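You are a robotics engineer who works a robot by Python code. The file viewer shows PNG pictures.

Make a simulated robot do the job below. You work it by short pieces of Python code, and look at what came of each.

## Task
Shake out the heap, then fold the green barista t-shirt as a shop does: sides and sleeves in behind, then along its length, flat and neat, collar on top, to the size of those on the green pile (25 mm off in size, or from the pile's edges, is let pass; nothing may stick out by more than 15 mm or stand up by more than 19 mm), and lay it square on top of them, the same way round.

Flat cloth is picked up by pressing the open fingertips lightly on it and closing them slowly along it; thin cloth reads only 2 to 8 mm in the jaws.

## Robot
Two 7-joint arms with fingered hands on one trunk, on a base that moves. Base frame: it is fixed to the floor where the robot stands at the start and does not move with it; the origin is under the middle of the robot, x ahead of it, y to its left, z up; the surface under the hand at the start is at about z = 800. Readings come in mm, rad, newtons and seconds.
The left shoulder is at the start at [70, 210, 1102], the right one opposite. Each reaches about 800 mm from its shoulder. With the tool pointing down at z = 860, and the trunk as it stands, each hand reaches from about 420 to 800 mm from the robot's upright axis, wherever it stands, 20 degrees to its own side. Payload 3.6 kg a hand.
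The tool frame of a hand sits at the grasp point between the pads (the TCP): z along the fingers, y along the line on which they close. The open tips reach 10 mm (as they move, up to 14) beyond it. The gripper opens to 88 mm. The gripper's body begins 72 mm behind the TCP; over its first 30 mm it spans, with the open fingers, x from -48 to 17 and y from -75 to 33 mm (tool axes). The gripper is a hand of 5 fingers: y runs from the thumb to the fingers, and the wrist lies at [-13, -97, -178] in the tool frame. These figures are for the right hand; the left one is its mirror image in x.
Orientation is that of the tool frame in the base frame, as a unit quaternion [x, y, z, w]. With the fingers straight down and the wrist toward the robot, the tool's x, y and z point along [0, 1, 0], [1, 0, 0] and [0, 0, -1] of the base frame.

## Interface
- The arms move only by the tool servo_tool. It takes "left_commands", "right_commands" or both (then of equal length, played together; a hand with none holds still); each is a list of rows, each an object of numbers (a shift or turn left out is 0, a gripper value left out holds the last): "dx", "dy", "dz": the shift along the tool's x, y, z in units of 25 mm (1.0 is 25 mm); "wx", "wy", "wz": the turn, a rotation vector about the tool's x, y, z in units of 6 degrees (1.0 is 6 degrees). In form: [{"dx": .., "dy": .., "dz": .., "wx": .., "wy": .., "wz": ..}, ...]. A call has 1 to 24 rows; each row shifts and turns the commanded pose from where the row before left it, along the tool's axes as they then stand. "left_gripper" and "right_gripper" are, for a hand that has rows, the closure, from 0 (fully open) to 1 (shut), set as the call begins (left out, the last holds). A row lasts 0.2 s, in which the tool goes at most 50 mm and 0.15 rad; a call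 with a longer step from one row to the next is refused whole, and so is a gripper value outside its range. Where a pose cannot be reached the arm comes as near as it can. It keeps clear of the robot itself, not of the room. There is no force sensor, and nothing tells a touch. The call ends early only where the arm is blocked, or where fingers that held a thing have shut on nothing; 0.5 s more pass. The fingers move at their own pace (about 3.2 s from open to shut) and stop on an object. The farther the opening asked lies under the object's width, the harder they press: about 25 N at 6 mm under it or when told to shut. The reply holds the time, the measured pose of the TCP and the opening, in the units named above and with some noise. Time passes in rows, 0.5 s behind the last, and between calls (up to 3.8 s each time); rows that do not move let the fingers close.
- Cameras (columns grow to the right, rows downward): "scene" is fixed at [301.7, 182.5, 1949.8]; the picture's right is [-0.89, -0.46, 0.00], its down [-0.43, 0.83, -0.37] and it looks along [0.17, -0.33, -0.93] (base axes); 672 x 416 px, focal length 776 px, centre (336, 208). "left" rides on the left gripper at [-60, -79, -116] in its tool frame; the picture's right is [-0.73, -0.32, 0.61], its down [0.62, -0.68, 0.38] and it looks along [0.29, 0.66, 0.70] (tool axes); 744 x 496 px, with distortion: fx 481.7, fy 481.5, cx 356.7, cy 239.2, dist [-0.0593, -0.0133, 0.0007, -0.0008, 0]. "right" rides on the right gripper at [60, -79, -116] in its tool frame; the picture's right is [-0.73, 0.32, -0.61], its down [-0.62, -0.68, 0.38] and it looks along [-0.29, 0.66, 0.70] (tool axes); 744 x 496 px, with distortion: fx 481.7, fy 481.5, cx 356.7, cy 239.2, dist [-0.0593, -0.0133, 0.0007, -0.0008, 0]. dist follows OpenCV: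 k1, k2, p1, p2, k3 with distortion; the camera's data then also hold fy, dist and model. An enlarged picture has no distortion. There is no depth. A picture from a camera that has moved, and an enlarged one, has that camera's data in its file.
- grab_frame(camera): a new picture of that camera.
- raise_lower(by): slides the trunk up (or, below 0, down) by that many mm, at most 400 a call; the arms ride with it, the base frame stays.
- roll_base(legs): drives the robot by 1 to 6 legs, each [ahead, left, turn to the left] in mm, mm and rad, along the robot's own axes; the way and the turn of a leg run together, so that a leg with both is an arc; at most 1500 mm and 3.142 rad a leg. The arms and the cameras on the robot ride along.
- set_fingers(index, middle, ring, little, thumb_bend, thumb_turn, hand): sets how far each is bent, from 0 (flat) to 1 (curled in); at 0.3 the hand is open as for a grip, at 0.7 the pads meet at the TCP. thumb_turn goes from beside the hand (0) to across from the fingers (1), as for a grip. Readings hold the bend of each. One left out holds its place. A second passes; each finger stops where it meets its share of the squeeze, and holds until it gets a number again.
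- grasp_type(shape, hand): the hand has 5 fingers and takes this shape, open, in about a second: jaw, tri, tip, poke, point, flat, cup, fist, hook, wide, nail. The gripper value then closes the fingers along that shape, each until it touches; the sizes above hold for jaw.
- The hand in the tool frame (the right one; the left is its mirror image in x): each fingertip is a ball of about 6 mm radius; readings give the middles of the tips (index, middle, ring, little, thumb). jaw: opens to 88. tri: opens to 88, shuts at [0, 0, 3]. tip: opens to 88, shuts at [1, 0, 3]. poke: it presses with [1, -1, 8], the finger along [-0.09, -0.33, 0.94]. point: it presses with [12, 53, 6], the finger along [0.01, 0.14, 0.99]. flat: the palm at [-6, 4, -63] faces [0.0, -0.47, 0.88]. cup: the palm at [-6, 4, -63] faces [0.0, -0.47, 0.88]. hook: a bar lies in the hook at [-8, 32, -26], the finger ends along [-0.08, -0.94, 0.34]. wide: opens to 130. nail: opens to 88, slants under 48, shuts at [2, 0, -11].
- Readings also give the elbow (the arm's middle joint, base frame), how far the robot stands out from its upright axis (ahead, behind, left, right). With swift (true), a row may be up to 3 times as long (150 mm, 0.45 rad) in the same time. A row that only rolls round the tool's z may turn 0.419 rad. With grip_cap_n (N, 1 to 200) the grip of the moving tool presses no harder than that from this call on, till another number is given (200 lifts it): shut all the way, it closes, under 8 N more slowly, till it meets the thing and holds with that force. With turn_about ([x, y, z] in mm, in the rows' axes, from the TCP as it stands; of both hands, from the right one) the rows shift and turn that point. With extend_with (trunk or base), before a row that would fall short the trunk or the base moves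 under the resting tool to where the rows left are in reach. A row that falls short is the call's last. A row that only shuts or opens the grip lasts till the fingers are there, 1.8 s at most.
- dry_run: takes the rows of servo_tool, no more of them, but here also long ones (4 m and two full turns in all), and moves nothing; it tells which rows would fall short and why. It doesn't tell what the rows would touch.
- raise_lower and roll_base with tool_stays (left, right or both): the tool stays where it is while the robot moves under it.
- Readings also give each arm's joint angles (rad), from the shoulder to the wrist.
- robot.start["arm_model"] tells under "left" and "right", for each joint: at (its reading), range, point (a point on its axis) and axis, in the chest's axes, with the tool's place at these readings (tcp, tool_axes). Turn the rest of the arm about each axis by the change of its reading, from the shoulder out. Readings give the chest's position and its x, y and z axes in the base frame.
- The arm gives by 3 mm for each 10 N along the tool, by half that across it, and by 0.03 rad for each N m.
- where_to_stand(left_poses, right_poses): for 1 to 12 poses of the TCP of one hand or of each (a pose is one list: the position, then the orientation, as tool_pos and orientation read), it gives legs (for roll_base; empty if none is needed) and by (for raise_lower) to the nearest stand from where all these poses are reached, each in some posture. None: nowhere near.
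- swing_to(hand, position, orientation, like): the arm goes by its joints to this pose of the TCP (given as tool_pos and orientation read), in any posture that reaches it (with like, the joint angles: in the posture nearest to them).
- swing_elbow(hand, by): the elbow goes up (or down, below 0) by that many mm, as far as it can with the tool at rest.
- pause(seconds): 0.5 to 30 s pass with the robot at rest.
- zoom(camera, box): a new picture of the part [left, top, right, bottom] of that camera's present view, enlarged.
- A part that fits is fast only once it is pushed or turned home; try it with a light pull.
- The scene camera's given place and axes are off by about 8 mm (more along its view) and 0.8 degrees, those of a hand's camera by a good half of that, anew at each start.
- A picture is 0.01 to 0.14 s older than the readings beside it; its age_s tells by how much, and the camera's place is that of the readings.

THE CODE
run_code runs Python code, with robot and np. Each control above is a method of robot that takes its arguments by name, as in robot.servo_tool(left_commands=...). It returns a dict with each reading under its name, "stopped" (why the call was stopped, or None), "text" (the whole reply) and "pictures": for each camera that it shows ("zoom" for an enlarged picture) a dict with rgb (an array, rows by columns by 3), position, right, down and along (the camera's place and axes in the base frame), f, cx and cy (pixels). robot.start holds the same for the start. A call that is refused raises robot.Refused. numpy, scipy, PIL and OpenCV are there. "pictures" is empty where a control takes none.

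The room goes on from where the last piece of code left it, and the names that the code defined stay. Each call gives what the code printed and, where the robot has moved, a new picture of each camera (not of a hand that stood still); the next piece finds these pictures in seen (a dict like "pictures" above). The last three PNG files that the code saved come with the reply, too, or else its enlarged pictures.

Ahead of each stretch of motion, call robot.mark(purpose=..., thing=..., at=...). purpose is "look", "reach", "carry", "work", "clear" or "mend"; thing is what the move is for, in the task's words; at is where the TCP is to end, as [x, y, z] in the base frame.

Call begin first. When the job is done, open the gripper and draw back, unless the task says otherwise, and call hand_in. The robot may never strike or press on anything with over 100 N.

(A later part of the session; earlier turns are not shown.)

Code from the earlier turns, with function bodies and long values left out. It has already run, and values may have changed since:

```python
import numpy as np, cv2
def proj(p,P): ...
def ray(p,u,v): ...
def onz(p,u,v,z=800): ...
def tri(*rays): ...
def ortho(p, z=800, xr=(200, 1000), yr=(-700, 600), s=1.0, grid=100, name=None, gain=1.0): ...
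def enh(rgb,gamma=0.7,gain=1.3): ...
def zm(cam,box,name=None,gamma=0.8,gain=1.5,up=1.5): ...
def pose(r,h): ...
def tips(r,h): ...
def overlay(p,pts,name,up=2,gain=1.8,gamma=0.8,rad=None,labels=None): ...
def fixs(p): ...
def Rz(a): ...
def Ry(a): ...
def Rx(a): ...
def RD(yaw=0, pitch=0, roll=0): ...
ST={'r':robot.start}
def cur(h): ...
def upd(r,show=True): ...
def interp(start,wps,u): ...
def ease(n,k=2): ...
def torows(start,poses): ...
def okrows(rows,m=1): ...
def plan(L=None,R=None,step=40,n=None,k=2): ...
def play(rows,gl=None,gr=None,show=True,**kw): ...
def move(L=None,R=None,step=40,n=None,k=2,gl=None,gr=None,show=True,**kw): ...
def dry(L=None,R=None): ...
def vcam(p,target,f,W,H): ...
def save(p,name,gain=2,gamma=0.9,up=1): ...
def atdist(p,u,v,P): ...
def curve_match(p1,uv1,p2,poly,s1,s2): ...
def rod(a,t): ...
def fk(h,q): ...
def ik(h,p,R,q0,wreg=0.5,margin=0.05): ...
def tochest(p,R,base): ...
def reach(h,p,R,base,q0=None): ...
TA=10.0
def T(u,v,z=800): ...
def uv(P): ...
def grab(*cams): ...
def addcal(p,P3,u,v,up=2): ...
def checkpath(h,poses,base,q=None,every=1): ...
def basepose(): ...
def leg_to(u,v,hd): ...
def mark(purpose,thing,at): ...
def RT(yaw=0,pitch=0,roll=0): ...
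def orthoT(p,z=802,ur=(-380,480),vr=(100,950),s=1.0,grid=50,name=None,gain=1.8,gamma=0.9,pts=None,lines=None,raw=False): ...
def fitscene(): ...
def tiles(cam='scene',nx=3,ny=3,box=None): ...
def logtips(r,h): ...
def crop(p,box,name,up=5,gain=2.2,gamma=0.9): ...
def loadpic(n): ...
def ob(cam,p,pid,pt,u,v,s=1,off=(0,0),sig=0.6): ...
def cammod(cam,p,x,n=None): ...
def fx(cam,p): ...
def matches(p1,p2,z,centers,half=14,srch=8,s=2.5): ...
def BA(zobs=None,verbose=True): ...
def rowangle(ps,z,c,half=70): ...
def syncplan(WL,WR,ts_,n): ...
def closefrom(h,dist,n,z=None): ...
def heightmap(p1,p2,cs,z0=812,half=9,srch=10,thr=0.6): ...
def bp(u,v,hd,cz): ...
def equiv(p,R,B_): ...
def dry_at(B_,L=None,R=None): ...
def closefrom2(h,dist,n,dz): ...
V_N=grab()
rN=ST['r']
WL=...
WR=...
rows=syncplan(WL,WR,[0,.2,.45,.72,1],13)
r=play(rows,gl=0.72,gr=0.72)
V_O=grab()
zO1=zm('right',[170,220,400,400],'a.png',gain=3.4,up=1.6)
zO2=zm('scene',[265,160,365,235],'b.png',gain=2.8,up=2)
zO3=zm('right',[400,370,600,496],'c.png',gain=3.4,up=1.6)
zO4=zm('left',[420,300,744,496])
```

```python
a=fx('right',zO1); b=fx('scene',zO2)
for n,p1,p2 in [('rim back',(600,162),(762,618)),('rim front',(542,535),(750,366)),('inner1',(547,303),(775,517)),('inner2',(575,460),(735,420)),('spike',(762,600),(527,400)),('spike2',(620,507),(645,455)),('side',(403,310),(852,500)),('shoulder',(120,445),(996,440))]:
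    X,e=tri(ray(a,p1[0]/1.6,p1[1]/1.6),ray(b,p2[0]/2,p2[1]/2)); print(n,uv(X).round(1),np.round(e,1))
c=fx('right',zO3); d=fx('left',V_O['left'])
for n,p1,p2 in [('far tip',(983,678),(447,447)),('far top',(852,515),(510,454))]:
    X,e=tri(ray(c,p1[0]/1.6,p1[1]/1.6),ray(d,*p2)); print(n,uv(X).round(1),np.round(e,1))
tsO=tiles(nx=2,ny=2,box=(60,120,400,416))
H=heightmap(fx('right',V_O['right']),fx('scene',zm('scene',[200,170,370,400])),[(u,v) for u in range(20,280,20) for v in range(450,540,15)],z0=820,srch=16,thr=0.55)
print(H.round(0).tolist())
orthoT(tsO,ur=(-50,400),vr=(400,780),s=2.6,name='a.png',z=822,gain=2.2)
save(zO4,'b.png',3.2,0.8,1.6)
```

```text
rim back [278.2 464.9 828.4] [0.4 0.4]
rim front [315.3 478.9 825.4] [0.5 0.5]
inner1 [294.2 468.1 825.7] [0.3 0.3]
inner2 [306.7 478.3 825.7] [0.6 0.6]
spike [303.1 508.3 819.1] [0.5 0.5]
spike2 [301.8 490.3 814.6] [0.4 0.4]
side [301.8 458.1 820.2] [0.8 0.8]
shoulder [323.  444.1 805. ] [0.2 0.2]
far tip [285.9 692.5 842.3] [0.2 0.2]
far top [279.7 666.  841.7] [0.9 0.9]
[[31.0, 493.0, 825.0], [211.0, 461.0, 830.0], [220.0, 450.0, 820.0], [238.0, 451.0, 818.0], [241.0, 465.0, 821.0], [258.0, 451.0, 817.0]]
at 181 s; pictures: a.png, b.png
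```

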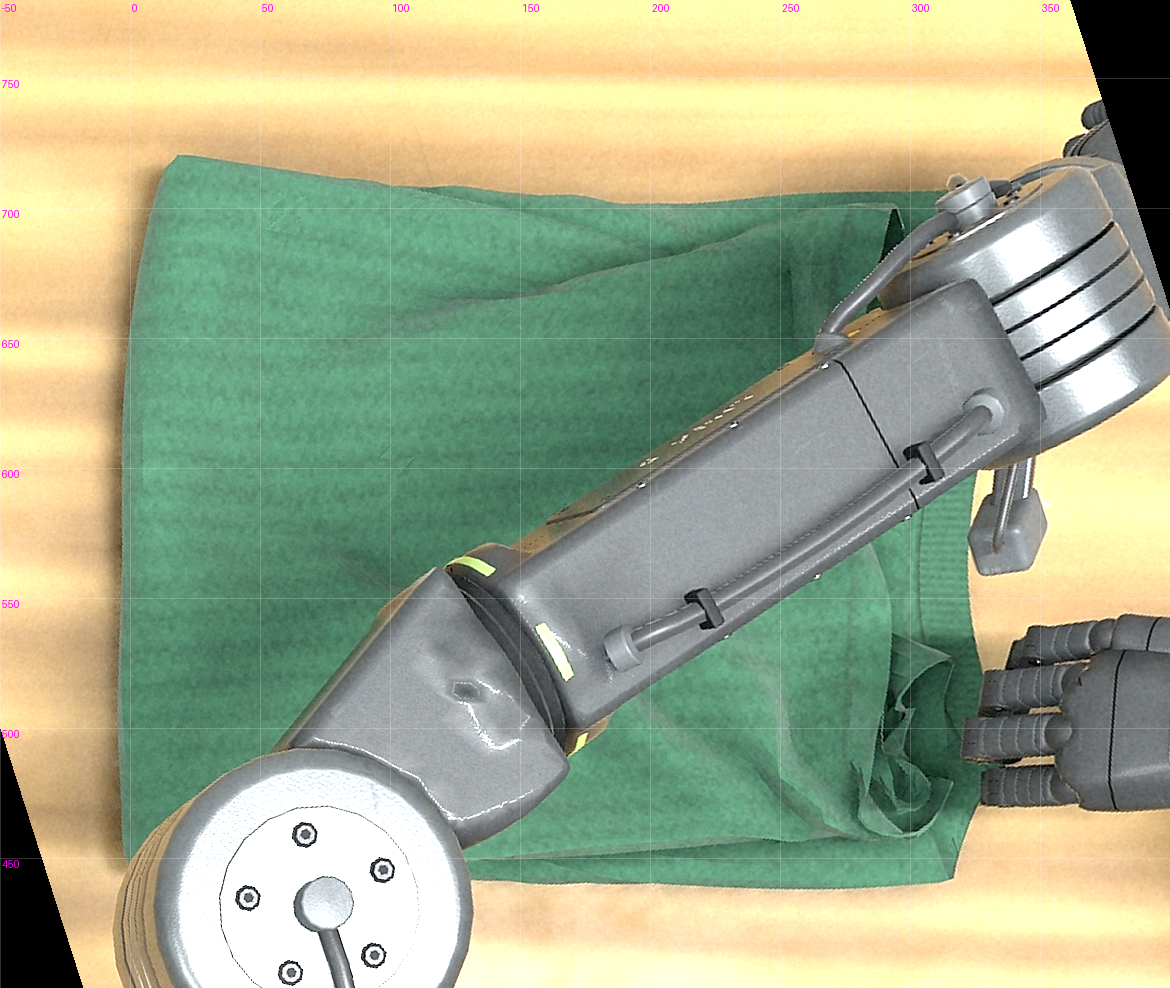

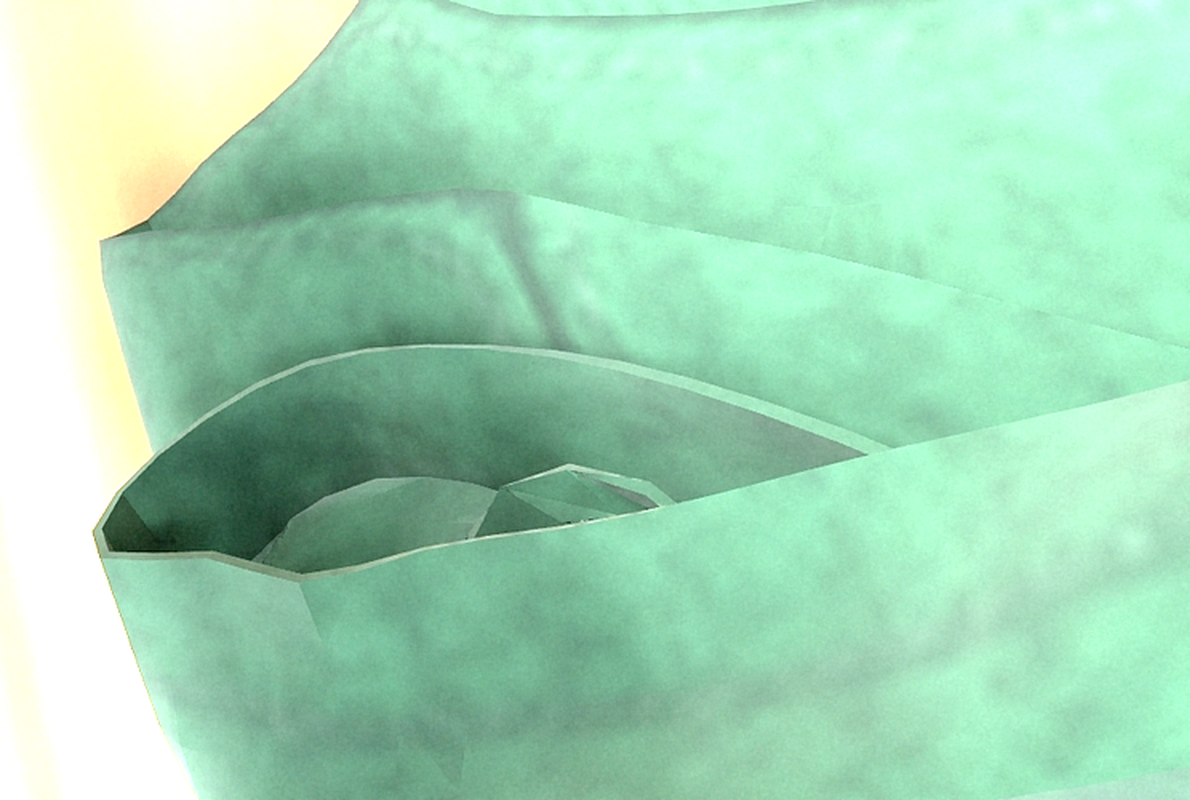

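```python
RLf=RT(-75,9,14); RRf=RT(88,-9,-6)
gL=T(21.5,686.5,814); gR=T(12.5,478,814)
def report(B_,WL,WR,ql=None,qr=None):
    out=[]
    for h,q,W in (('left',ql,WL),('right',qr,WR)):
        if q is None: q=np.array(ST['r'][h+'_joint angles'])
        es=[]
        for p_,R_ in W:
            q,e1,e2,el=reach(h,p_,R_,B_,q); es.append('%.0f(%.2f,%.2f,%.2f;z%.0f)'%(e1,q[1],q[3],q[5],el[2]))
        out.append(' '.join(es))
    print(np.round(uv(np.array([B_[0],B_[1],0]))[:2]),round(B_[2]-TA),B_[3],'\n   L',out[0],'\n   R',out[1])
WLa=[(gL,RLf),(T(95,686,910),RT(-78,5,18)),(T(170,686,1010),RT(-80,0,24))]
WRa=[(gR,RRf),(T(85,478,915),RT(88,-5,-10)),(T(162,478,1020),RT(88,0,-16))]
for B_ in [basepose(),bp(200,-18,-10,1072),bp(170,-18,-8,1072)]: report(B_,WLa,WRa)
WLb=[(T(440,490,1205),RT(-80,0,28)),(T(520,490,1115),RT(-80,-4,24)),(T(650,490,990),RT(-80,-10,18)),(T(762,490,888),RT(-80,-15,12)),(T(815,490,885),RT(-78,4,12))]
WRb=[(T(440,282,1217),RT(88,0,-22)),(T(525,282,1125),RT(88,4,-18)),(T(658,282,995),RT(88,10,-12)),(T(772,282,888),RT(88,15,-5)),(T(825,282,885),RT(88,-4,-5))]
for B_ in [bp(640,-150,-10,1200),bp(660,-130,-10,1200),bp(680,-170,-10,1170),bp(660,-150,-10,1240)]: report(B_,WLb,WRb)
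```

```text
[247. -18.] -12 1071.9 
   L 0(0.90,0.93,-0.97;z1008) 0(0.88,1.16,-0.99;z1052) 0(0.72,1.18,-1.09;z1104) 
   R 47(-0.35,1.03,-0.95;z1018) 0(-0.28,1.07,-1.11;z1070) 0(0.01,1.39,-1.17;z1109)
[200. -18.] -10 1072 
   L 0(0.79,0.96,-0.92;z1002) 0(0.73,1.13,-0.97;z1050) 0(0.55,1.10,-1.08;z1107) 
   R 8(-0.35,0.92,-1.02;z1025) 0(-0.07,1.30,-1.10;z1071) 0(0.20,1.54,-1.16;z1109)
[170. -18.] -8 1072 
   L 0(0.69,0.95,-0.90;z1001) 0(0.61,1.08,-0.95;z1051) 0(0.41,0.99,-1.06;z1112) 
   R 0(-0.23,1.03,-0.96;z1044) 0(0.08,1.43,-1.00;z1097) 0(0.36,1.62,-1.06;z1134)
[ 640. -150.] -10 1200 
   L 0(1.03,1.45,-1.22;z1246) 0(0.91,1.54,-1.09;z1226) 0(0.52,1.33,-0.99;z1189) 0(-0.01,0.63,-0.98;z1137) 0(0.04,0.74,-0.68;z1111) 
   R 0(-0.20,1.33,-1.03;z1333) 0(0.12,1.74,-0.85;z1280) 0(0.57,1.95,-0.64;z1182) 0(0.80,1.74,-0.76;z1100) 0(0.82,1.79,-0.91;z1134)
[ 660. -130.] -10 1200 
   L 0(1.12,1.53,-1.24;z1242) 0(1.00,1.64,-1.09;z1225) 0(0.62,1.48,-0.99;z1189) 0(0.15,0.94,-0.96;z1139) 0(0.19,1.01,-0.66;z1111) 
   R 0(-0.26,1.33,-1.02;z1337) 0(0.07,1.76,-0.84;z1287) 0(0.53,2.02,-0.59;z1193) 0(0.81,1.83,-0.68;z1103) 0(0.82,1.88,-0.87;z1137)
[ 680. -170.] -10 1170 
   L 0(0.98,1.21,-1.34;z1228) 0(0.91,1.38,-1.19;z1204) 0(0.58,1.28,-1.05;z1168) 0(0.10,0.71,-1.03;z1123) 0(0.15,0.82,-0.75;z1096) 
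   R 6(-0.35,1.02,-0.95;z1334) 0(-0.04,1.51,-0.68;z1313) 0(0.39,1.84,-0.47;z1225) 0(0.69,1.71,-0.65;z1112) 0(0.68,1.75,-0.78;z1160)
[ 660. -150.] -10 1240 
   L 0(1.11,1.49,-1.15;z1270) 0(0.97,1.57,-1.01;z1250) 0(0.57,1.34,-0.92;z1210) 0(0.02,0.63,-0.91;z1156) 0(0.06,0.71,-0.64;z1130) 
   R 0(-0.26,1.33,-0.98;z1351) 0(0.06,1.72,-0.80;z1297) 0(0.50,1.90,-0.56;z1206) 0(0.73,1.67,-0.71;z1116) 0(0.75,1.73,-0.85;z1151)
at 181 s; pictures: none, as the robot has not moved
```

```python
mark('reach','folded green t-shirt (fold end)',T(12.5,478,868))
r=upd(robot.roll_base(legs=[leg_to(170,-18,TA-8)]),show=False); print(r['stopped'],uv(np.array([*basepose()[:2],0])),basepose())
r=move(L=[(T(90,683,892),RT(-75,6,16)),(T(21.5,686.5,868),RLf)],R=[(T(90,478,892),RT(88,-6,-6)),(T(12.5,478,868),RRf)],step=35,gl=0.54,gr=0.54); logtips(r,'right'); logtips(r,'left')
```

```text
None [169.22944804 -22.12247537   0.        ] (7.6, -170.5, np.float64(1.604281826366305), 1071.9)
t 185.2 stopped None
  left [680.0, 98.8, 867.9] [0.964, 0.223, 0.136, 0.05] open 39.0 elbow [307.0, 237.0, 1030.0] q [1.37, 0.754, -1.332, 1.045, 1.967, -0.937, -1.152]
  right [473.1, 71.8, 867.6] [-0.073, 0.993, -0.074, 0.059] open 37.5 elbow [377.0, -275.0, 1075.0] q [1.588, -0.222, -1.637, 1.087, 1.721, -1.023, -0.445]
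  base [7.6, -170.5, 0.028] chest [14.3, -170.7, 1071.6]
right open 37.5 tips [[4.2, 26.0, 3.4], [-9.1, 26.6, 2.9], [-23.0, 27.0, 0.1], [-36.7, 27.8, -10.0], [0.1, -25.6, 3.1]] uvz [ 11.4 478.4 867.6]
left open 39.0 tips [[-5.3, 25.7, 3.4], [9.1, 25.8, 3.1], [23.6, 25.8, 0.6], [35.2, 28.3, -10.1], [-0.1, -27.6, 3.7]] uvz [ 20.8 686.8 867.9]
at 185 s; pictures: scene, right, left
```

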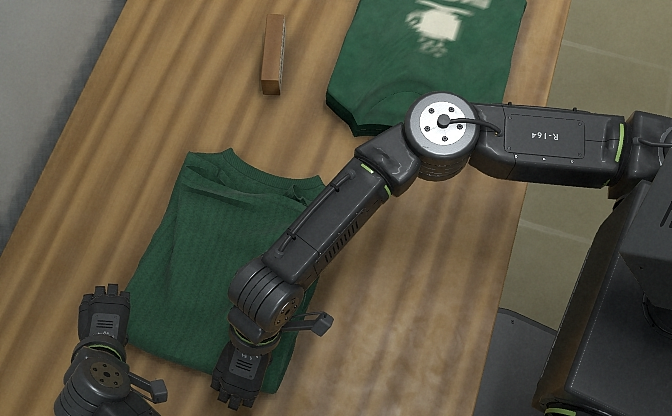

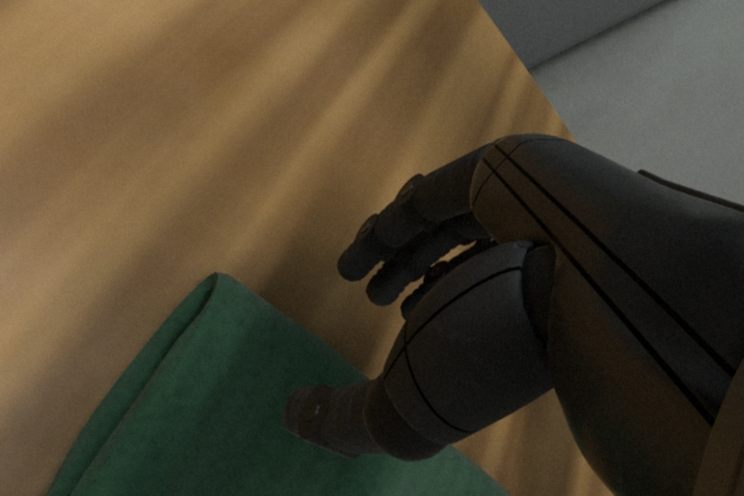

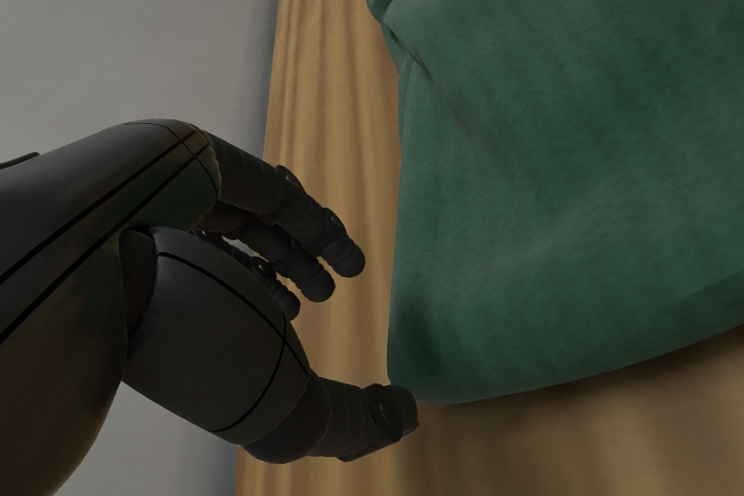

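```python
V_P=grab(); rP=ST['r']
tsP=tiles(nx=2,ny=2,box=(60,120,400,416))
def sweep(p1,p2,ur,vr,zs,win=15,s=1.5):
    best=None;sc=[]
    for z in zs:
        ims=[];ok=True
        for p in (p1,p2):
            im=orthoT(p,z,ur,vr,s,raw=True).astype(np.float32); g=im[...,1]
            ok=ok&(g>im[...,0]*1.25)&(g>8)
            lg=np.log(g+5); ims.append(cv2.GaussianBlur(lg,(0,0),1.0)-cv2.GaussianBlur(lg,(0,0),5))
        f=lambda x: cv2.GaussianBlur(x,(0,0),win*s/2.5)
        n=f(ims[0]*ims[1])/np.sqrt(f(ims[0]**2)*f(ims[1]**2)+1e-12)
        sc.append(np.where(f(ok.astype(np.float32))>0.85,n,-1))
    sc=np.array(sc); return np.array(zs)[sc.argmax(0)],sc.max(0)
def showH(Z,C,ur,vr,s=1.5,stepu=20,stepv=20,thr=0.4):
    us=range(ur[0]+10,ur[1],stepu); print('     '+' '.join('%4d'%u for u in us))
    for v in range(vr[1]-10,vr[0],-stepv):
        j=int((vr[1]-v)*s); print('%4d '%v+' '.join(('%4d'%round(Z[j,int((u-ur[0])*s)]) if C[j,int((u-ur[0])*s)]>thr else '   .') for u in us))
ur_,vr_=(-10,340),(440,730)
Z,C=sweep(fx('left',V_P['left']),tsO+tsP[:0],ur_,vr_,list(np.arange(802,850,1.)))
showH(Z,C,ur_,vr_)
orthoT(fx('left',V_P['left']),818,(-60,200),(560,780),s=3.5,name='a.png',gain=2.6,grid=20)
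orthoT(fx('right',V_P['right']),818,(-60,200),(400,580),s=3.5,name='b.png',gain=2.6,grid=20)
orthoT(tsP,ur=(-50,400),vr=(400,780),s=2.6,name='c.png',z=820,gain=2.2)
```

```text
0   20   40   60   80  100  120  140  160  180  200  220  240  260  280  300  320
 720    .    .    .    .    .    .    .    .    .    .    .    .    .    .    .    .    .
 700    .    .  810    .    .    .    .    .    .    .    .    .    .    .    .    .    .
 680    .  832    .    .    .  821    .    .  821    .  802  826    .    .    .    .    .
 660    .    .    .    .  820    .    .  835  832    .    .    .    .    .    .    .    .
 640    .  819    .  820  819  819  825    .    .    .    .    .    .    .    .    .    .
 620    .    .  806  821    .  834    .    .    .    .    .    .    .    .    .    .    .
 600    .    .    .  835  828    .    .    .    .    .    .    .    .    .    .    .    .
 580    .    .    .    .    .    .    .    .    .    .    .    .    .    .    .    .    .
 560    .    .    .    .    .    .    .    .    .    .    .    .    .    .    .    .    .
 540    .    .    .    .    .    .    .    .    .    .    .    .    .    .    .    .    .
 520    .    .    .    .    .    .    .    .    .    .    .    .    .    .    .    .    .
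 500    .    .    .    .    .    .    .    .    .    .    .    .    .    .    .    .    .
 480    .    .    .    .    .    .    .    .    .    .    .    .    .    .    .    .    .
 460    .    .    .    .    .    .    .    .    .    .    .    .    .    .    .    .    .
at 185 s; pictures: a.png, b.png, c.png
```

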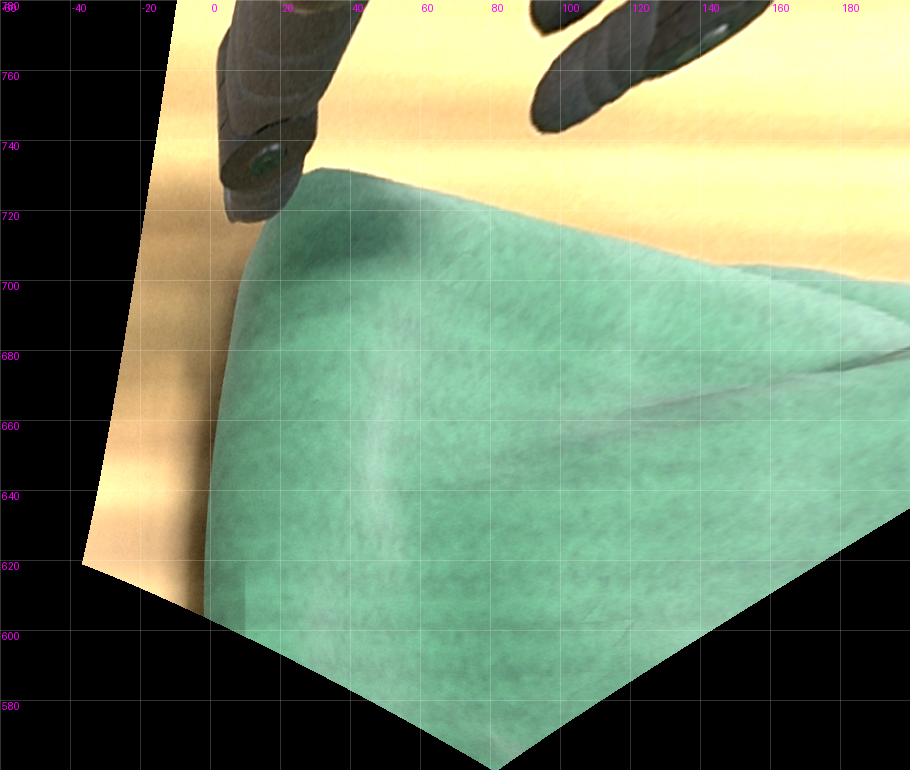

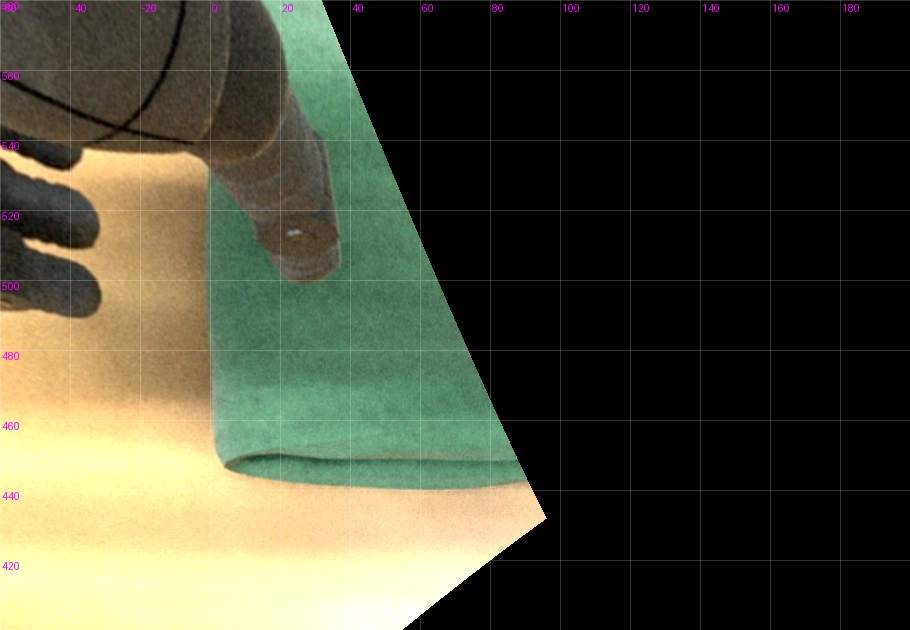

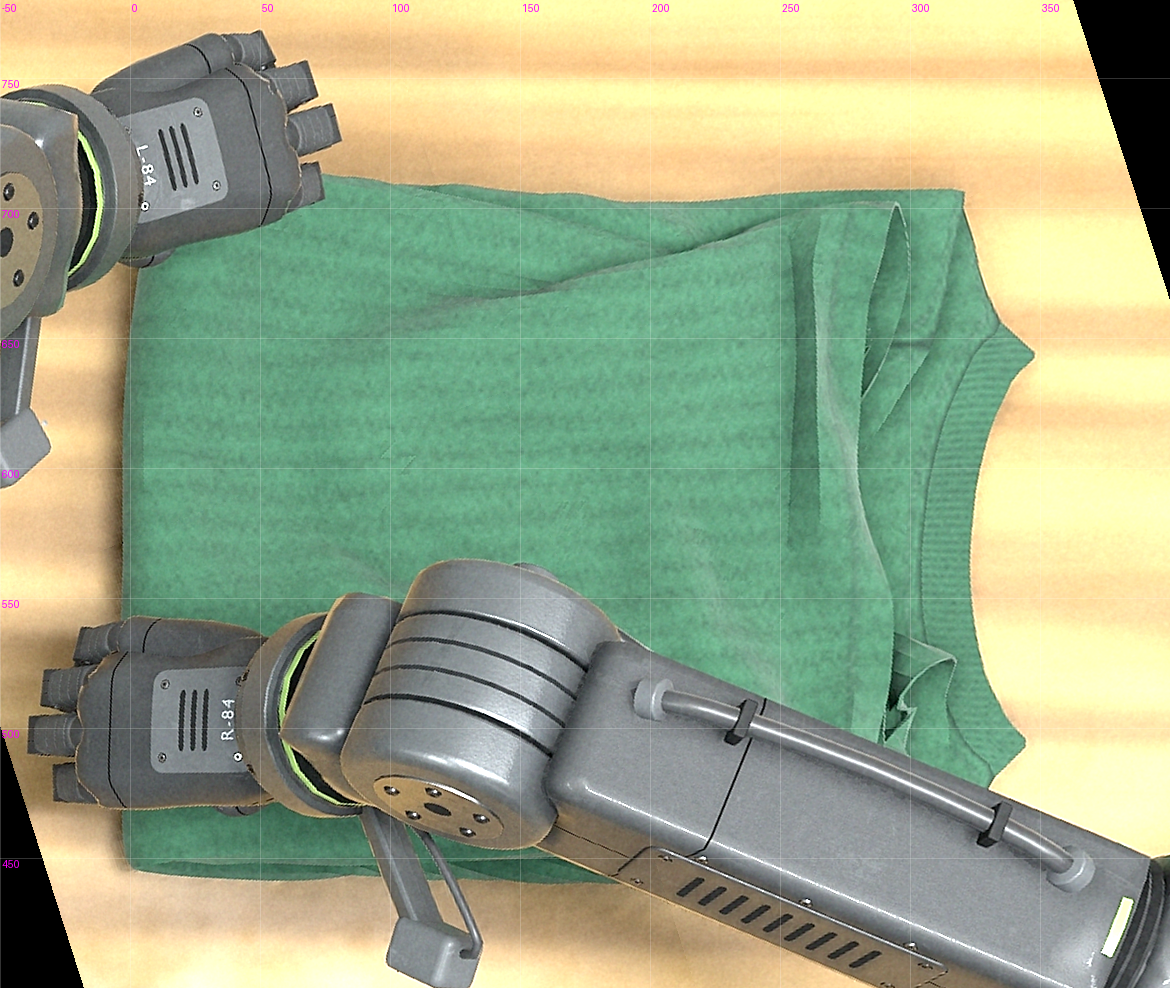

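```python
RLf=RT(-75,7.5,14); RRf=RT(88,-7.5,-6)
gL=T(22.5,686,813.8); gR=T(14,478,814)
mark('reach','folded green t-shirt (fold end)',gR)
r=move(L=[(T(21,686,835),RLf),(gL,RLf)],R=[(T(12.5,478,835),RRf),(gR,RRf)],n=7,show=False); print(r['stopped'])
for h in ('left','right'): logtips(r,h); print(uv(tips(r,h)).round(1))
```

```text
None
left open 39.5 tips [[-5.3, 25.7, 3.4], [9.1, 25.8, 3.1], [23.6, 25.8, 0.6], [35.2, 28.3, -10.1], [-0.1, -27.6, 3.7]] uvz [ 22.7 686.1 814.7]
[[ 49.  688.6 813.7]
 [ 45.  701.9 817.4]
 [ 40.8 714.7 823.2]
 [ 39.3 723.3 836.6]
 [ -3.5 680.  807.4]]
right open 39.5 tips [[4.2, 26.0, 3.4], [-9.1, 26.6, 2.9], [-23.0, 27.0, 0.1], [-36.7, 27.8, -10.0], [0.1, -25.6, 3.1]] uvz [ 14.3 477.3 814.9]
[[-11.1 474.3 807.7]
 [-11.5 487.5 809.5]
 [-12.  501.1 813.6]
 [-13.8 513.7 824.9]
 [ 40.1 476.6 815.2]]
at 187 s; pictures: scene, right, left
```

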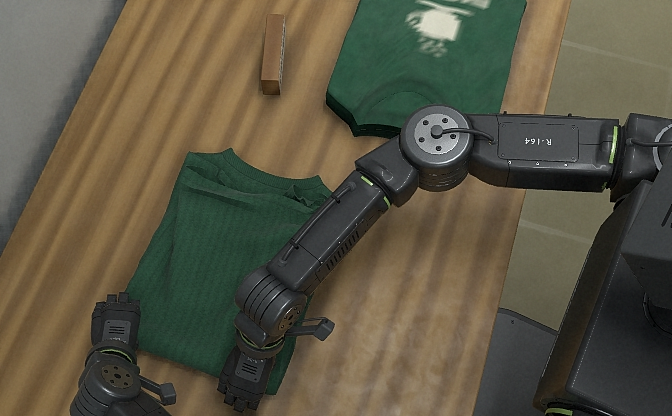

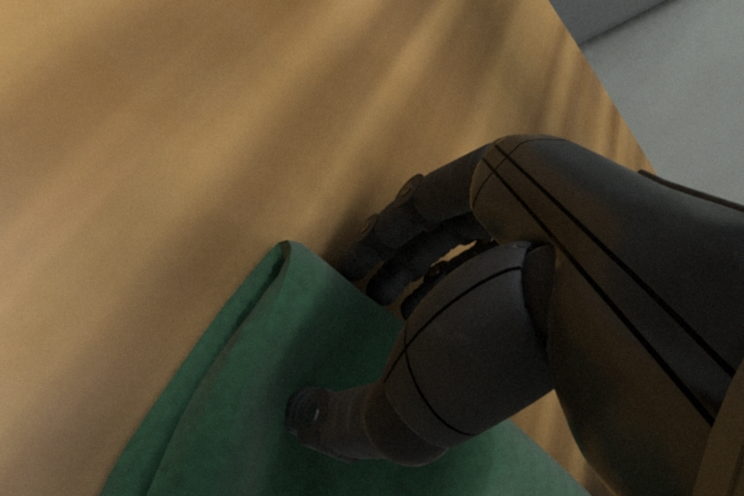

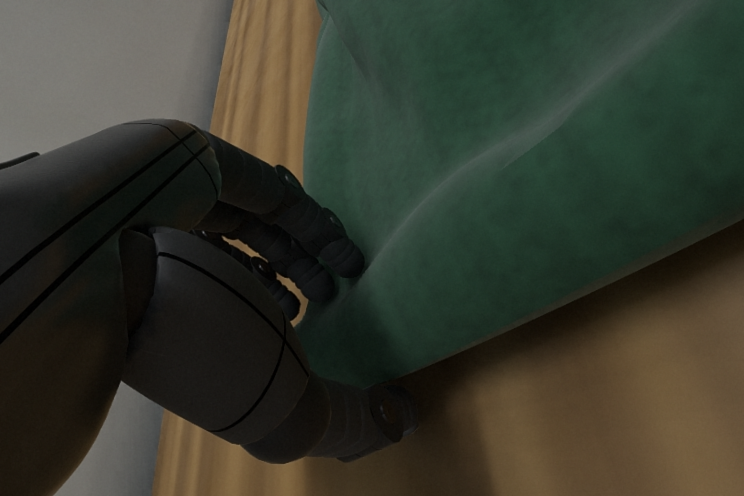

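```python
rows={'left':closefrom2('left',17,6,0.4)+[{}]*2,'right':closefrom2('right',-17,6,0.0)+[{}]*2}
r=play(rows,gl=1.0,gr=1.0,show=False); print(r['stopped'])
for h in ('left','right'): logtips(r,h); print(uv(tips(r,h)).round(1))
zm('left',[240,180,560,440],'a.png',gain=3); _=zm('right',[160,200,480,460],'b.png',gain=3.2)
```

```text
None
left open 0.2 tips [[-5.2, 5.8, 3.9], [10.0, 2.7, 4.2], [23.5, -1.2, -0.1], [35.7, 1.2, -10.5], [0.1, -15.2, 2.7]] uvz [ 40.1 689.6 817.2]
[[ 47.3 687.3 813. ]
 [ 40.1 700.7 815.9]
 [ 32.4 711.2 822.8]
 [ 30.6 720.3 836. ]
 [ 25.6 686.6 812.6]]
right open 0.0 tips [[5.1, 4.7, 3.4], [-9.8, 3.1, 5.0], [-23.1, 1.0, 1.0], [-35.7, -0.4, -9.8], [-1.1, -18.2, 4.3]] uvz [ 31.1 477.  816. ]
[[ 26.8 472.5 811.5]
 [ 28.9 487.4 811.7]
 [ 30.7 500.1 817.3]
 [ 30.9 511.5 829.4]
 [ 49.7 477.9 814.3]]
at 196 s; pictures: scene, right, left, a.png, b.png
```

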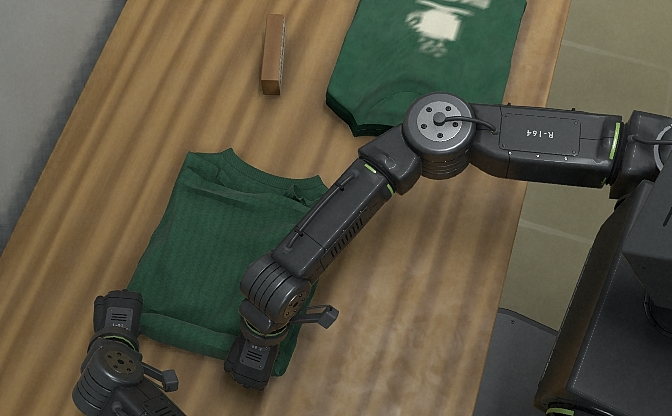

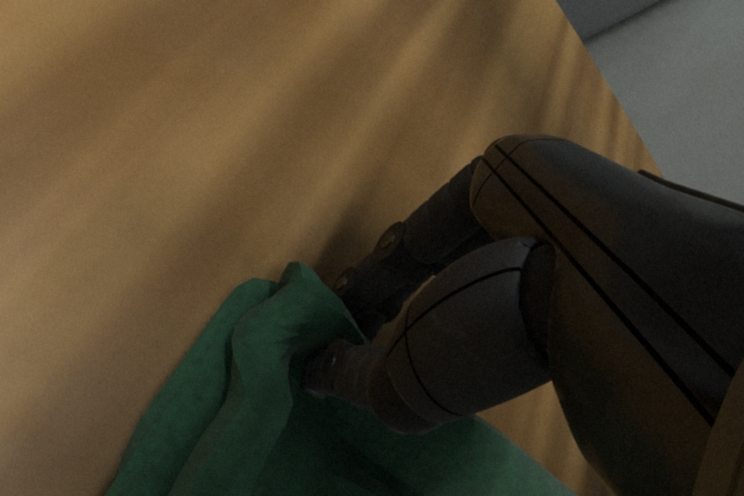

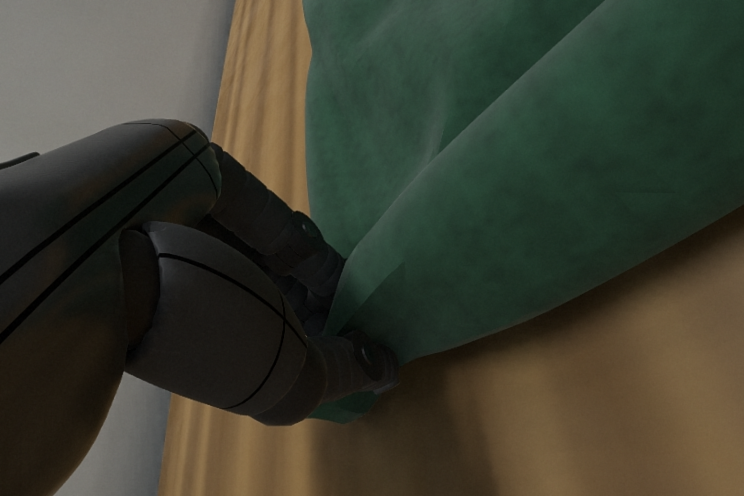

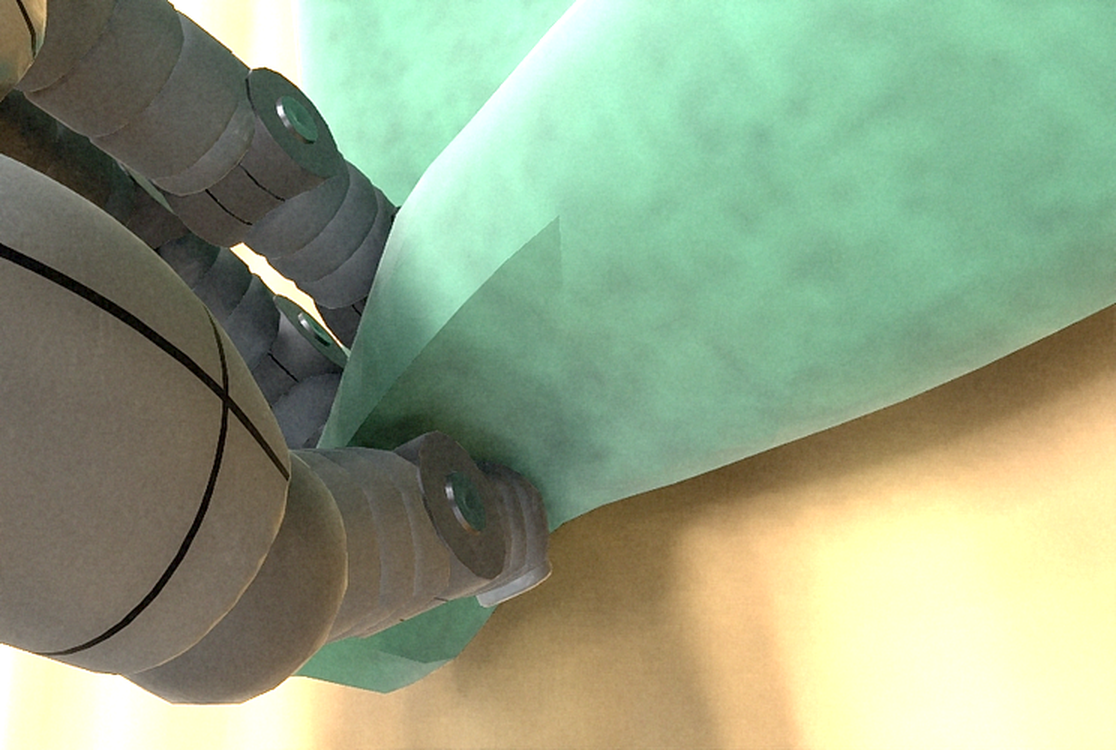

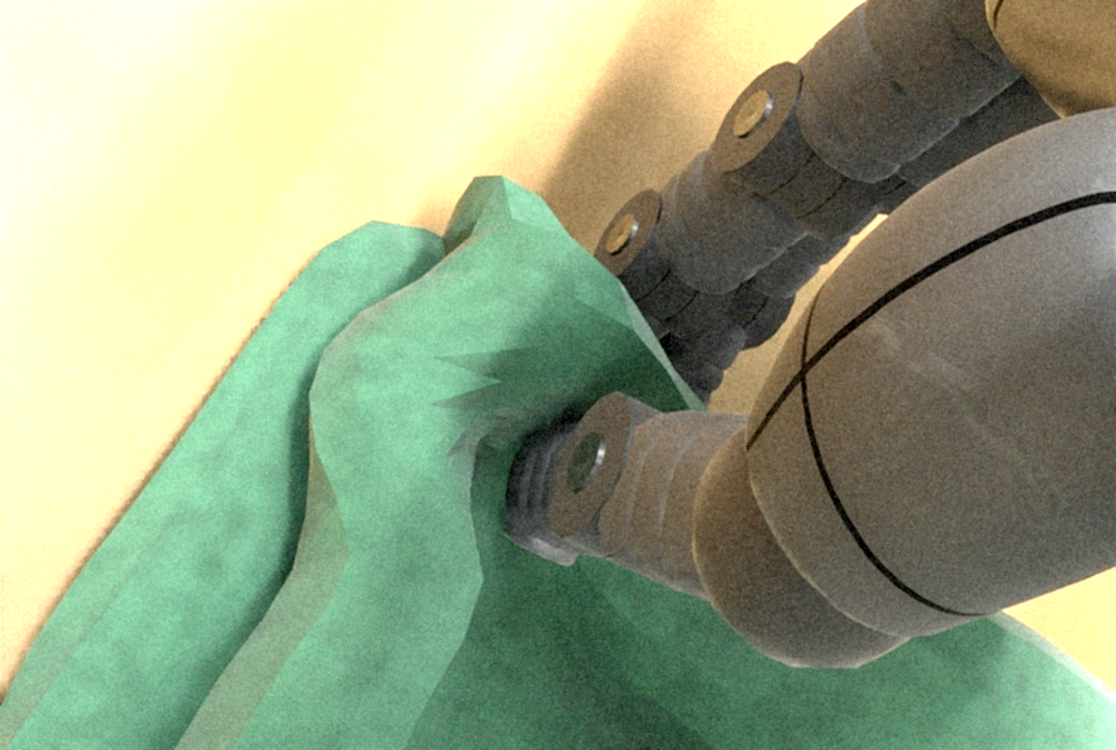

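```python
import inspect
for h in ['left','right']:
    p,R=cur(h); print(h,uv(p))
print(basepose())
print(ST['r']['text'][:2500])
```

```text
left [ 40.05995213 689.62054801 817.2       ]
right [ 31.11064932 477.04507911 816.        ]
(7.6, -170.5, np.float64(1.604281826366305), 1072.3)
time_s: 194.2
left_tool_pos: [686.1, 80.3, 817.2]
left_orientation: [0.966, 0.22, 0.133, 0.04]
left_opening: 0.2
left_shape: jaw
left_bend: [0.69, 0.7, 0.72, 0.72, 0.68, 1.0]
left_fingertips: [[-5.2, 5.8, 3.9], [10.0, 2.7, 4.2], [23.5, -1.2, -0.1], [35.7, 1.2, -10.5], [0.1, -15.2, 2.7]]
left_joint angles: [1.288, 0.672, -1.326, 0.965, 1.939, -0.88, -1.201]
left_elbow: [317.0, 217.0, 1007.0]
right_tool_pos: [475.2, 52.2, 816.0]
right_orientation: [-0.073, 0.994, -0.062, 0.057]
right_opening: 0.0
right_shape: jaw
right_bend: [0.66, 0.7, 0.71, 0.72, 0.68, 1.0]
right_fingertips: [[5.1, 4.7, 3.4], [-9.8, 3.1, 5.0], [-23.1, 1.0, 1.0], [-35.7, -0.4, -9.8], [-1.1, -18.2, 4.3]]
right_joint angles: [1.452, -0.148, -1.634, 1.148, 1.602, -0.972, -0.457]
right_elbow: [382.0, -297.0, 1035.0]
left joints allow a turn about the tool's z of: [0.349, -0.349]
right joints allow a turn about the tool's z of: [1.571, -0.524]
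trunk travel left (down, up): [-608.0, 332.0]
robot x, y, heading: [7.6, -170.5, 0.028]
stands out: [720.0, 270.0, 450.0, 270.0]
chest position: [13.0, -171.3, 1072.3]
chest axes: [[0.9995, 0.0331, -0.0022], [-0.0331, 0.9995, -0.0012], [0.0021, 0.0012, 1.0]]
at 196 s; pictures: none, as the robot has not moved
```

```python
from PIL import Image
ps={c:robot.grab_frame(camera=c)['pictures'][c] for c in ['scene','left','right']}
for c in ps:
    Image.fromarray(np.asarray(ps[c]['rgb']).astype(np.uint8)).save(f'/tmp/now_{c}.png')
```

```text
at 196 s; pictures: now_scene.png, now_left.png, now_right.png
```

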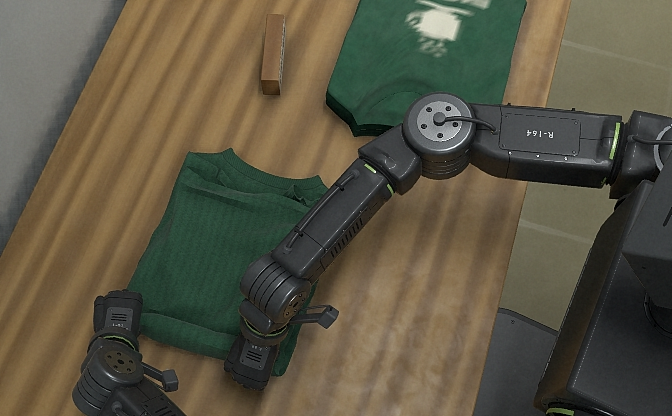

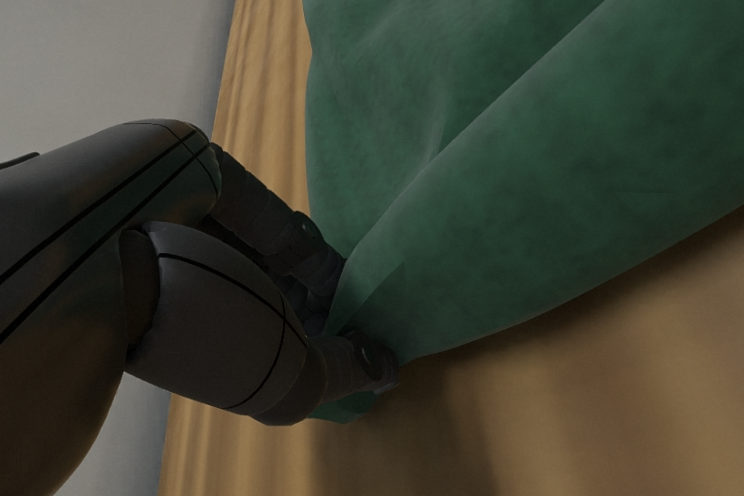

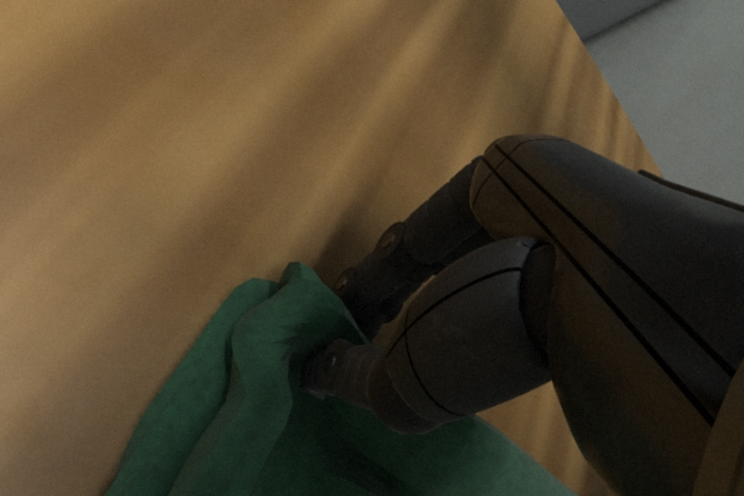

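```python
import time
WL=[(T(95,687,910),RT(-78,5,18)),(T(175,686,1015),RT(-80,0,24))]
WR=[(T(87,478,913),RT(88,-5,-10)),(T(170,477,1022),RT(88,0,-16))]
B0=basepose()
report(B0,WL,WR)
WL2=WL+[(T(250,680,1110),RT(-80,0,28))]
WR2=WR+[(T(247,471,1120),RT(88,0,-22))]
report(B0,WL2,WR2)
r=dry(WL2,WR2)
```

```text
[169. -22.] -8 1072.3 
   L 0(0.60,1.05,-0.94;z1054) 0(0.39,0.95,-1.05;z1118) 
   R 0(0.08,1.40,-1.04;z1083) 0(0.36,1.61,-1.12;z1122)
[169. -22.] -8 1072.3 
   L 0(0.60,1.05,-0.94;z1054) 0(0.39,0.95,-1.05;z1118) 0(0.09,0.61,-1.14;z1171) 
   R 0(0.08,1.40,-1.04;z1083) 0(0.36,1.61,-1.12;z1122) 0(0.52,1.61,-1.28;z1157)
every row is in reach
left fingertips at the last pose, as now bent (base frame): [[714.0, -133.0, 1100.0], [725.0, -128.0, 1106.0], [733.0, -121.0, 1116.0], [740.0, -119.0, 1132.0], [712.0, -116.0, 1103.0]]
right fingertips at the last pose, as now bent (base frame): [[504.0, -158.0, 1112.0], [514.0, -158.0, 1117.0], [529.0, -159.0, 1126.0], [536.0, -158.0, 1140.0], [511.0, -175.0, 1115.0]]
at 196 s; pictures: scene
```

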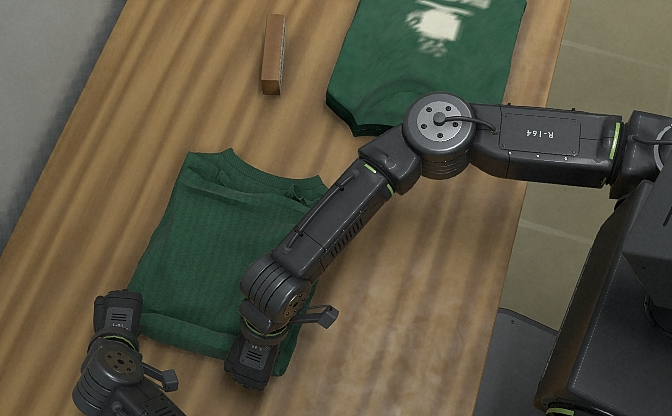

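```python
mark('carry','folded green barista t-shirt',WL[-1][0])
rows=syncplan(WL,WR,[0,0.46,1],12)
r=play(rows)
for h in ['left','right']: print(h,uv(cur(h)[0]).round(1),r[h+'_bend'])
```

```text
t 199.4 stopped None
  left [707.9, -53.3, 1010.8] [0.963, 0.17, 0.204, -0.039] open 0.0 elbow [359.0, 146.0, 1119.0] q [1.723, 0.414, -1.468, 1.012, 1.716, -1.04, -0.806]
  right [499.8, -85.0, 1019.6] [-0.068, 0.988, 0.01, 0.136] open 0.0 elbow [382.0, -456.0, 1125.0] q [1.733, 0.372, -1.386, 1.649, 1.756, -1.103, -0.459]
  base [7.6, -170.5, 0.028] chest [14.7, -172.2, 1071.6]
left [ 175.4  687.9 1010.8] [0.68, 0.7, 0.72, 0.72, 0.67, 1.0]
right [ 170.5  477.4 1019.6] [0.67, 0.71, 0.71, 0.72, 0.64, 1.0]
at 200 s; pictures: scene, right, left
```

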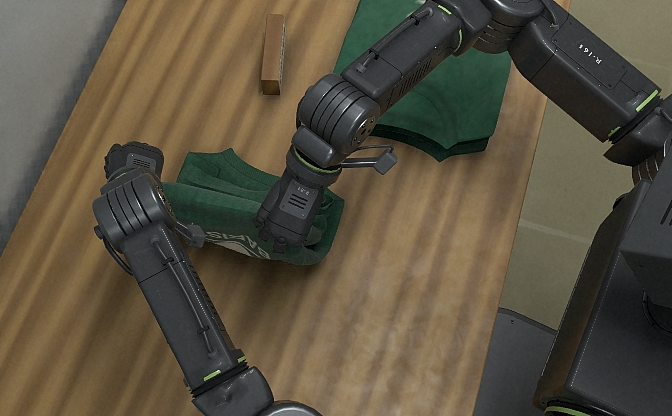

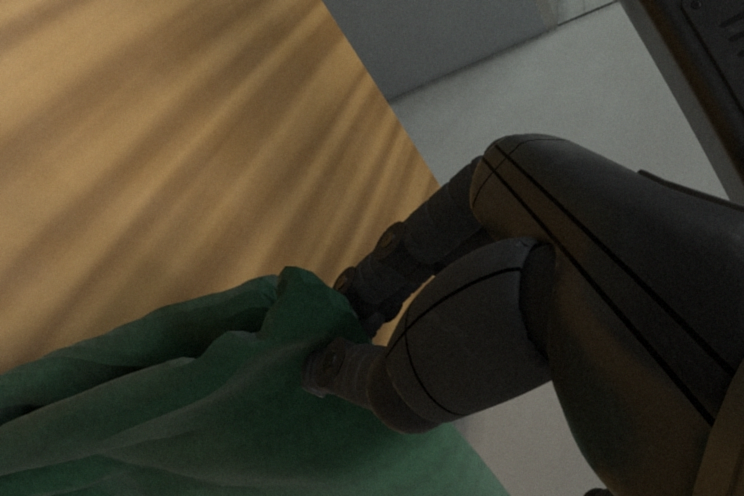

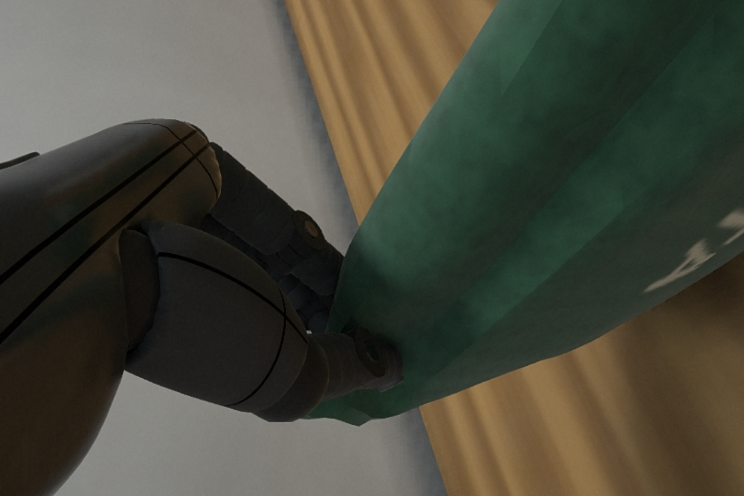

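```python
z1=zm('scene',[130,120,370,290],'/tmp/a.png',gain=1.8)
```

```text
at 200 s; pictures: a.png
```

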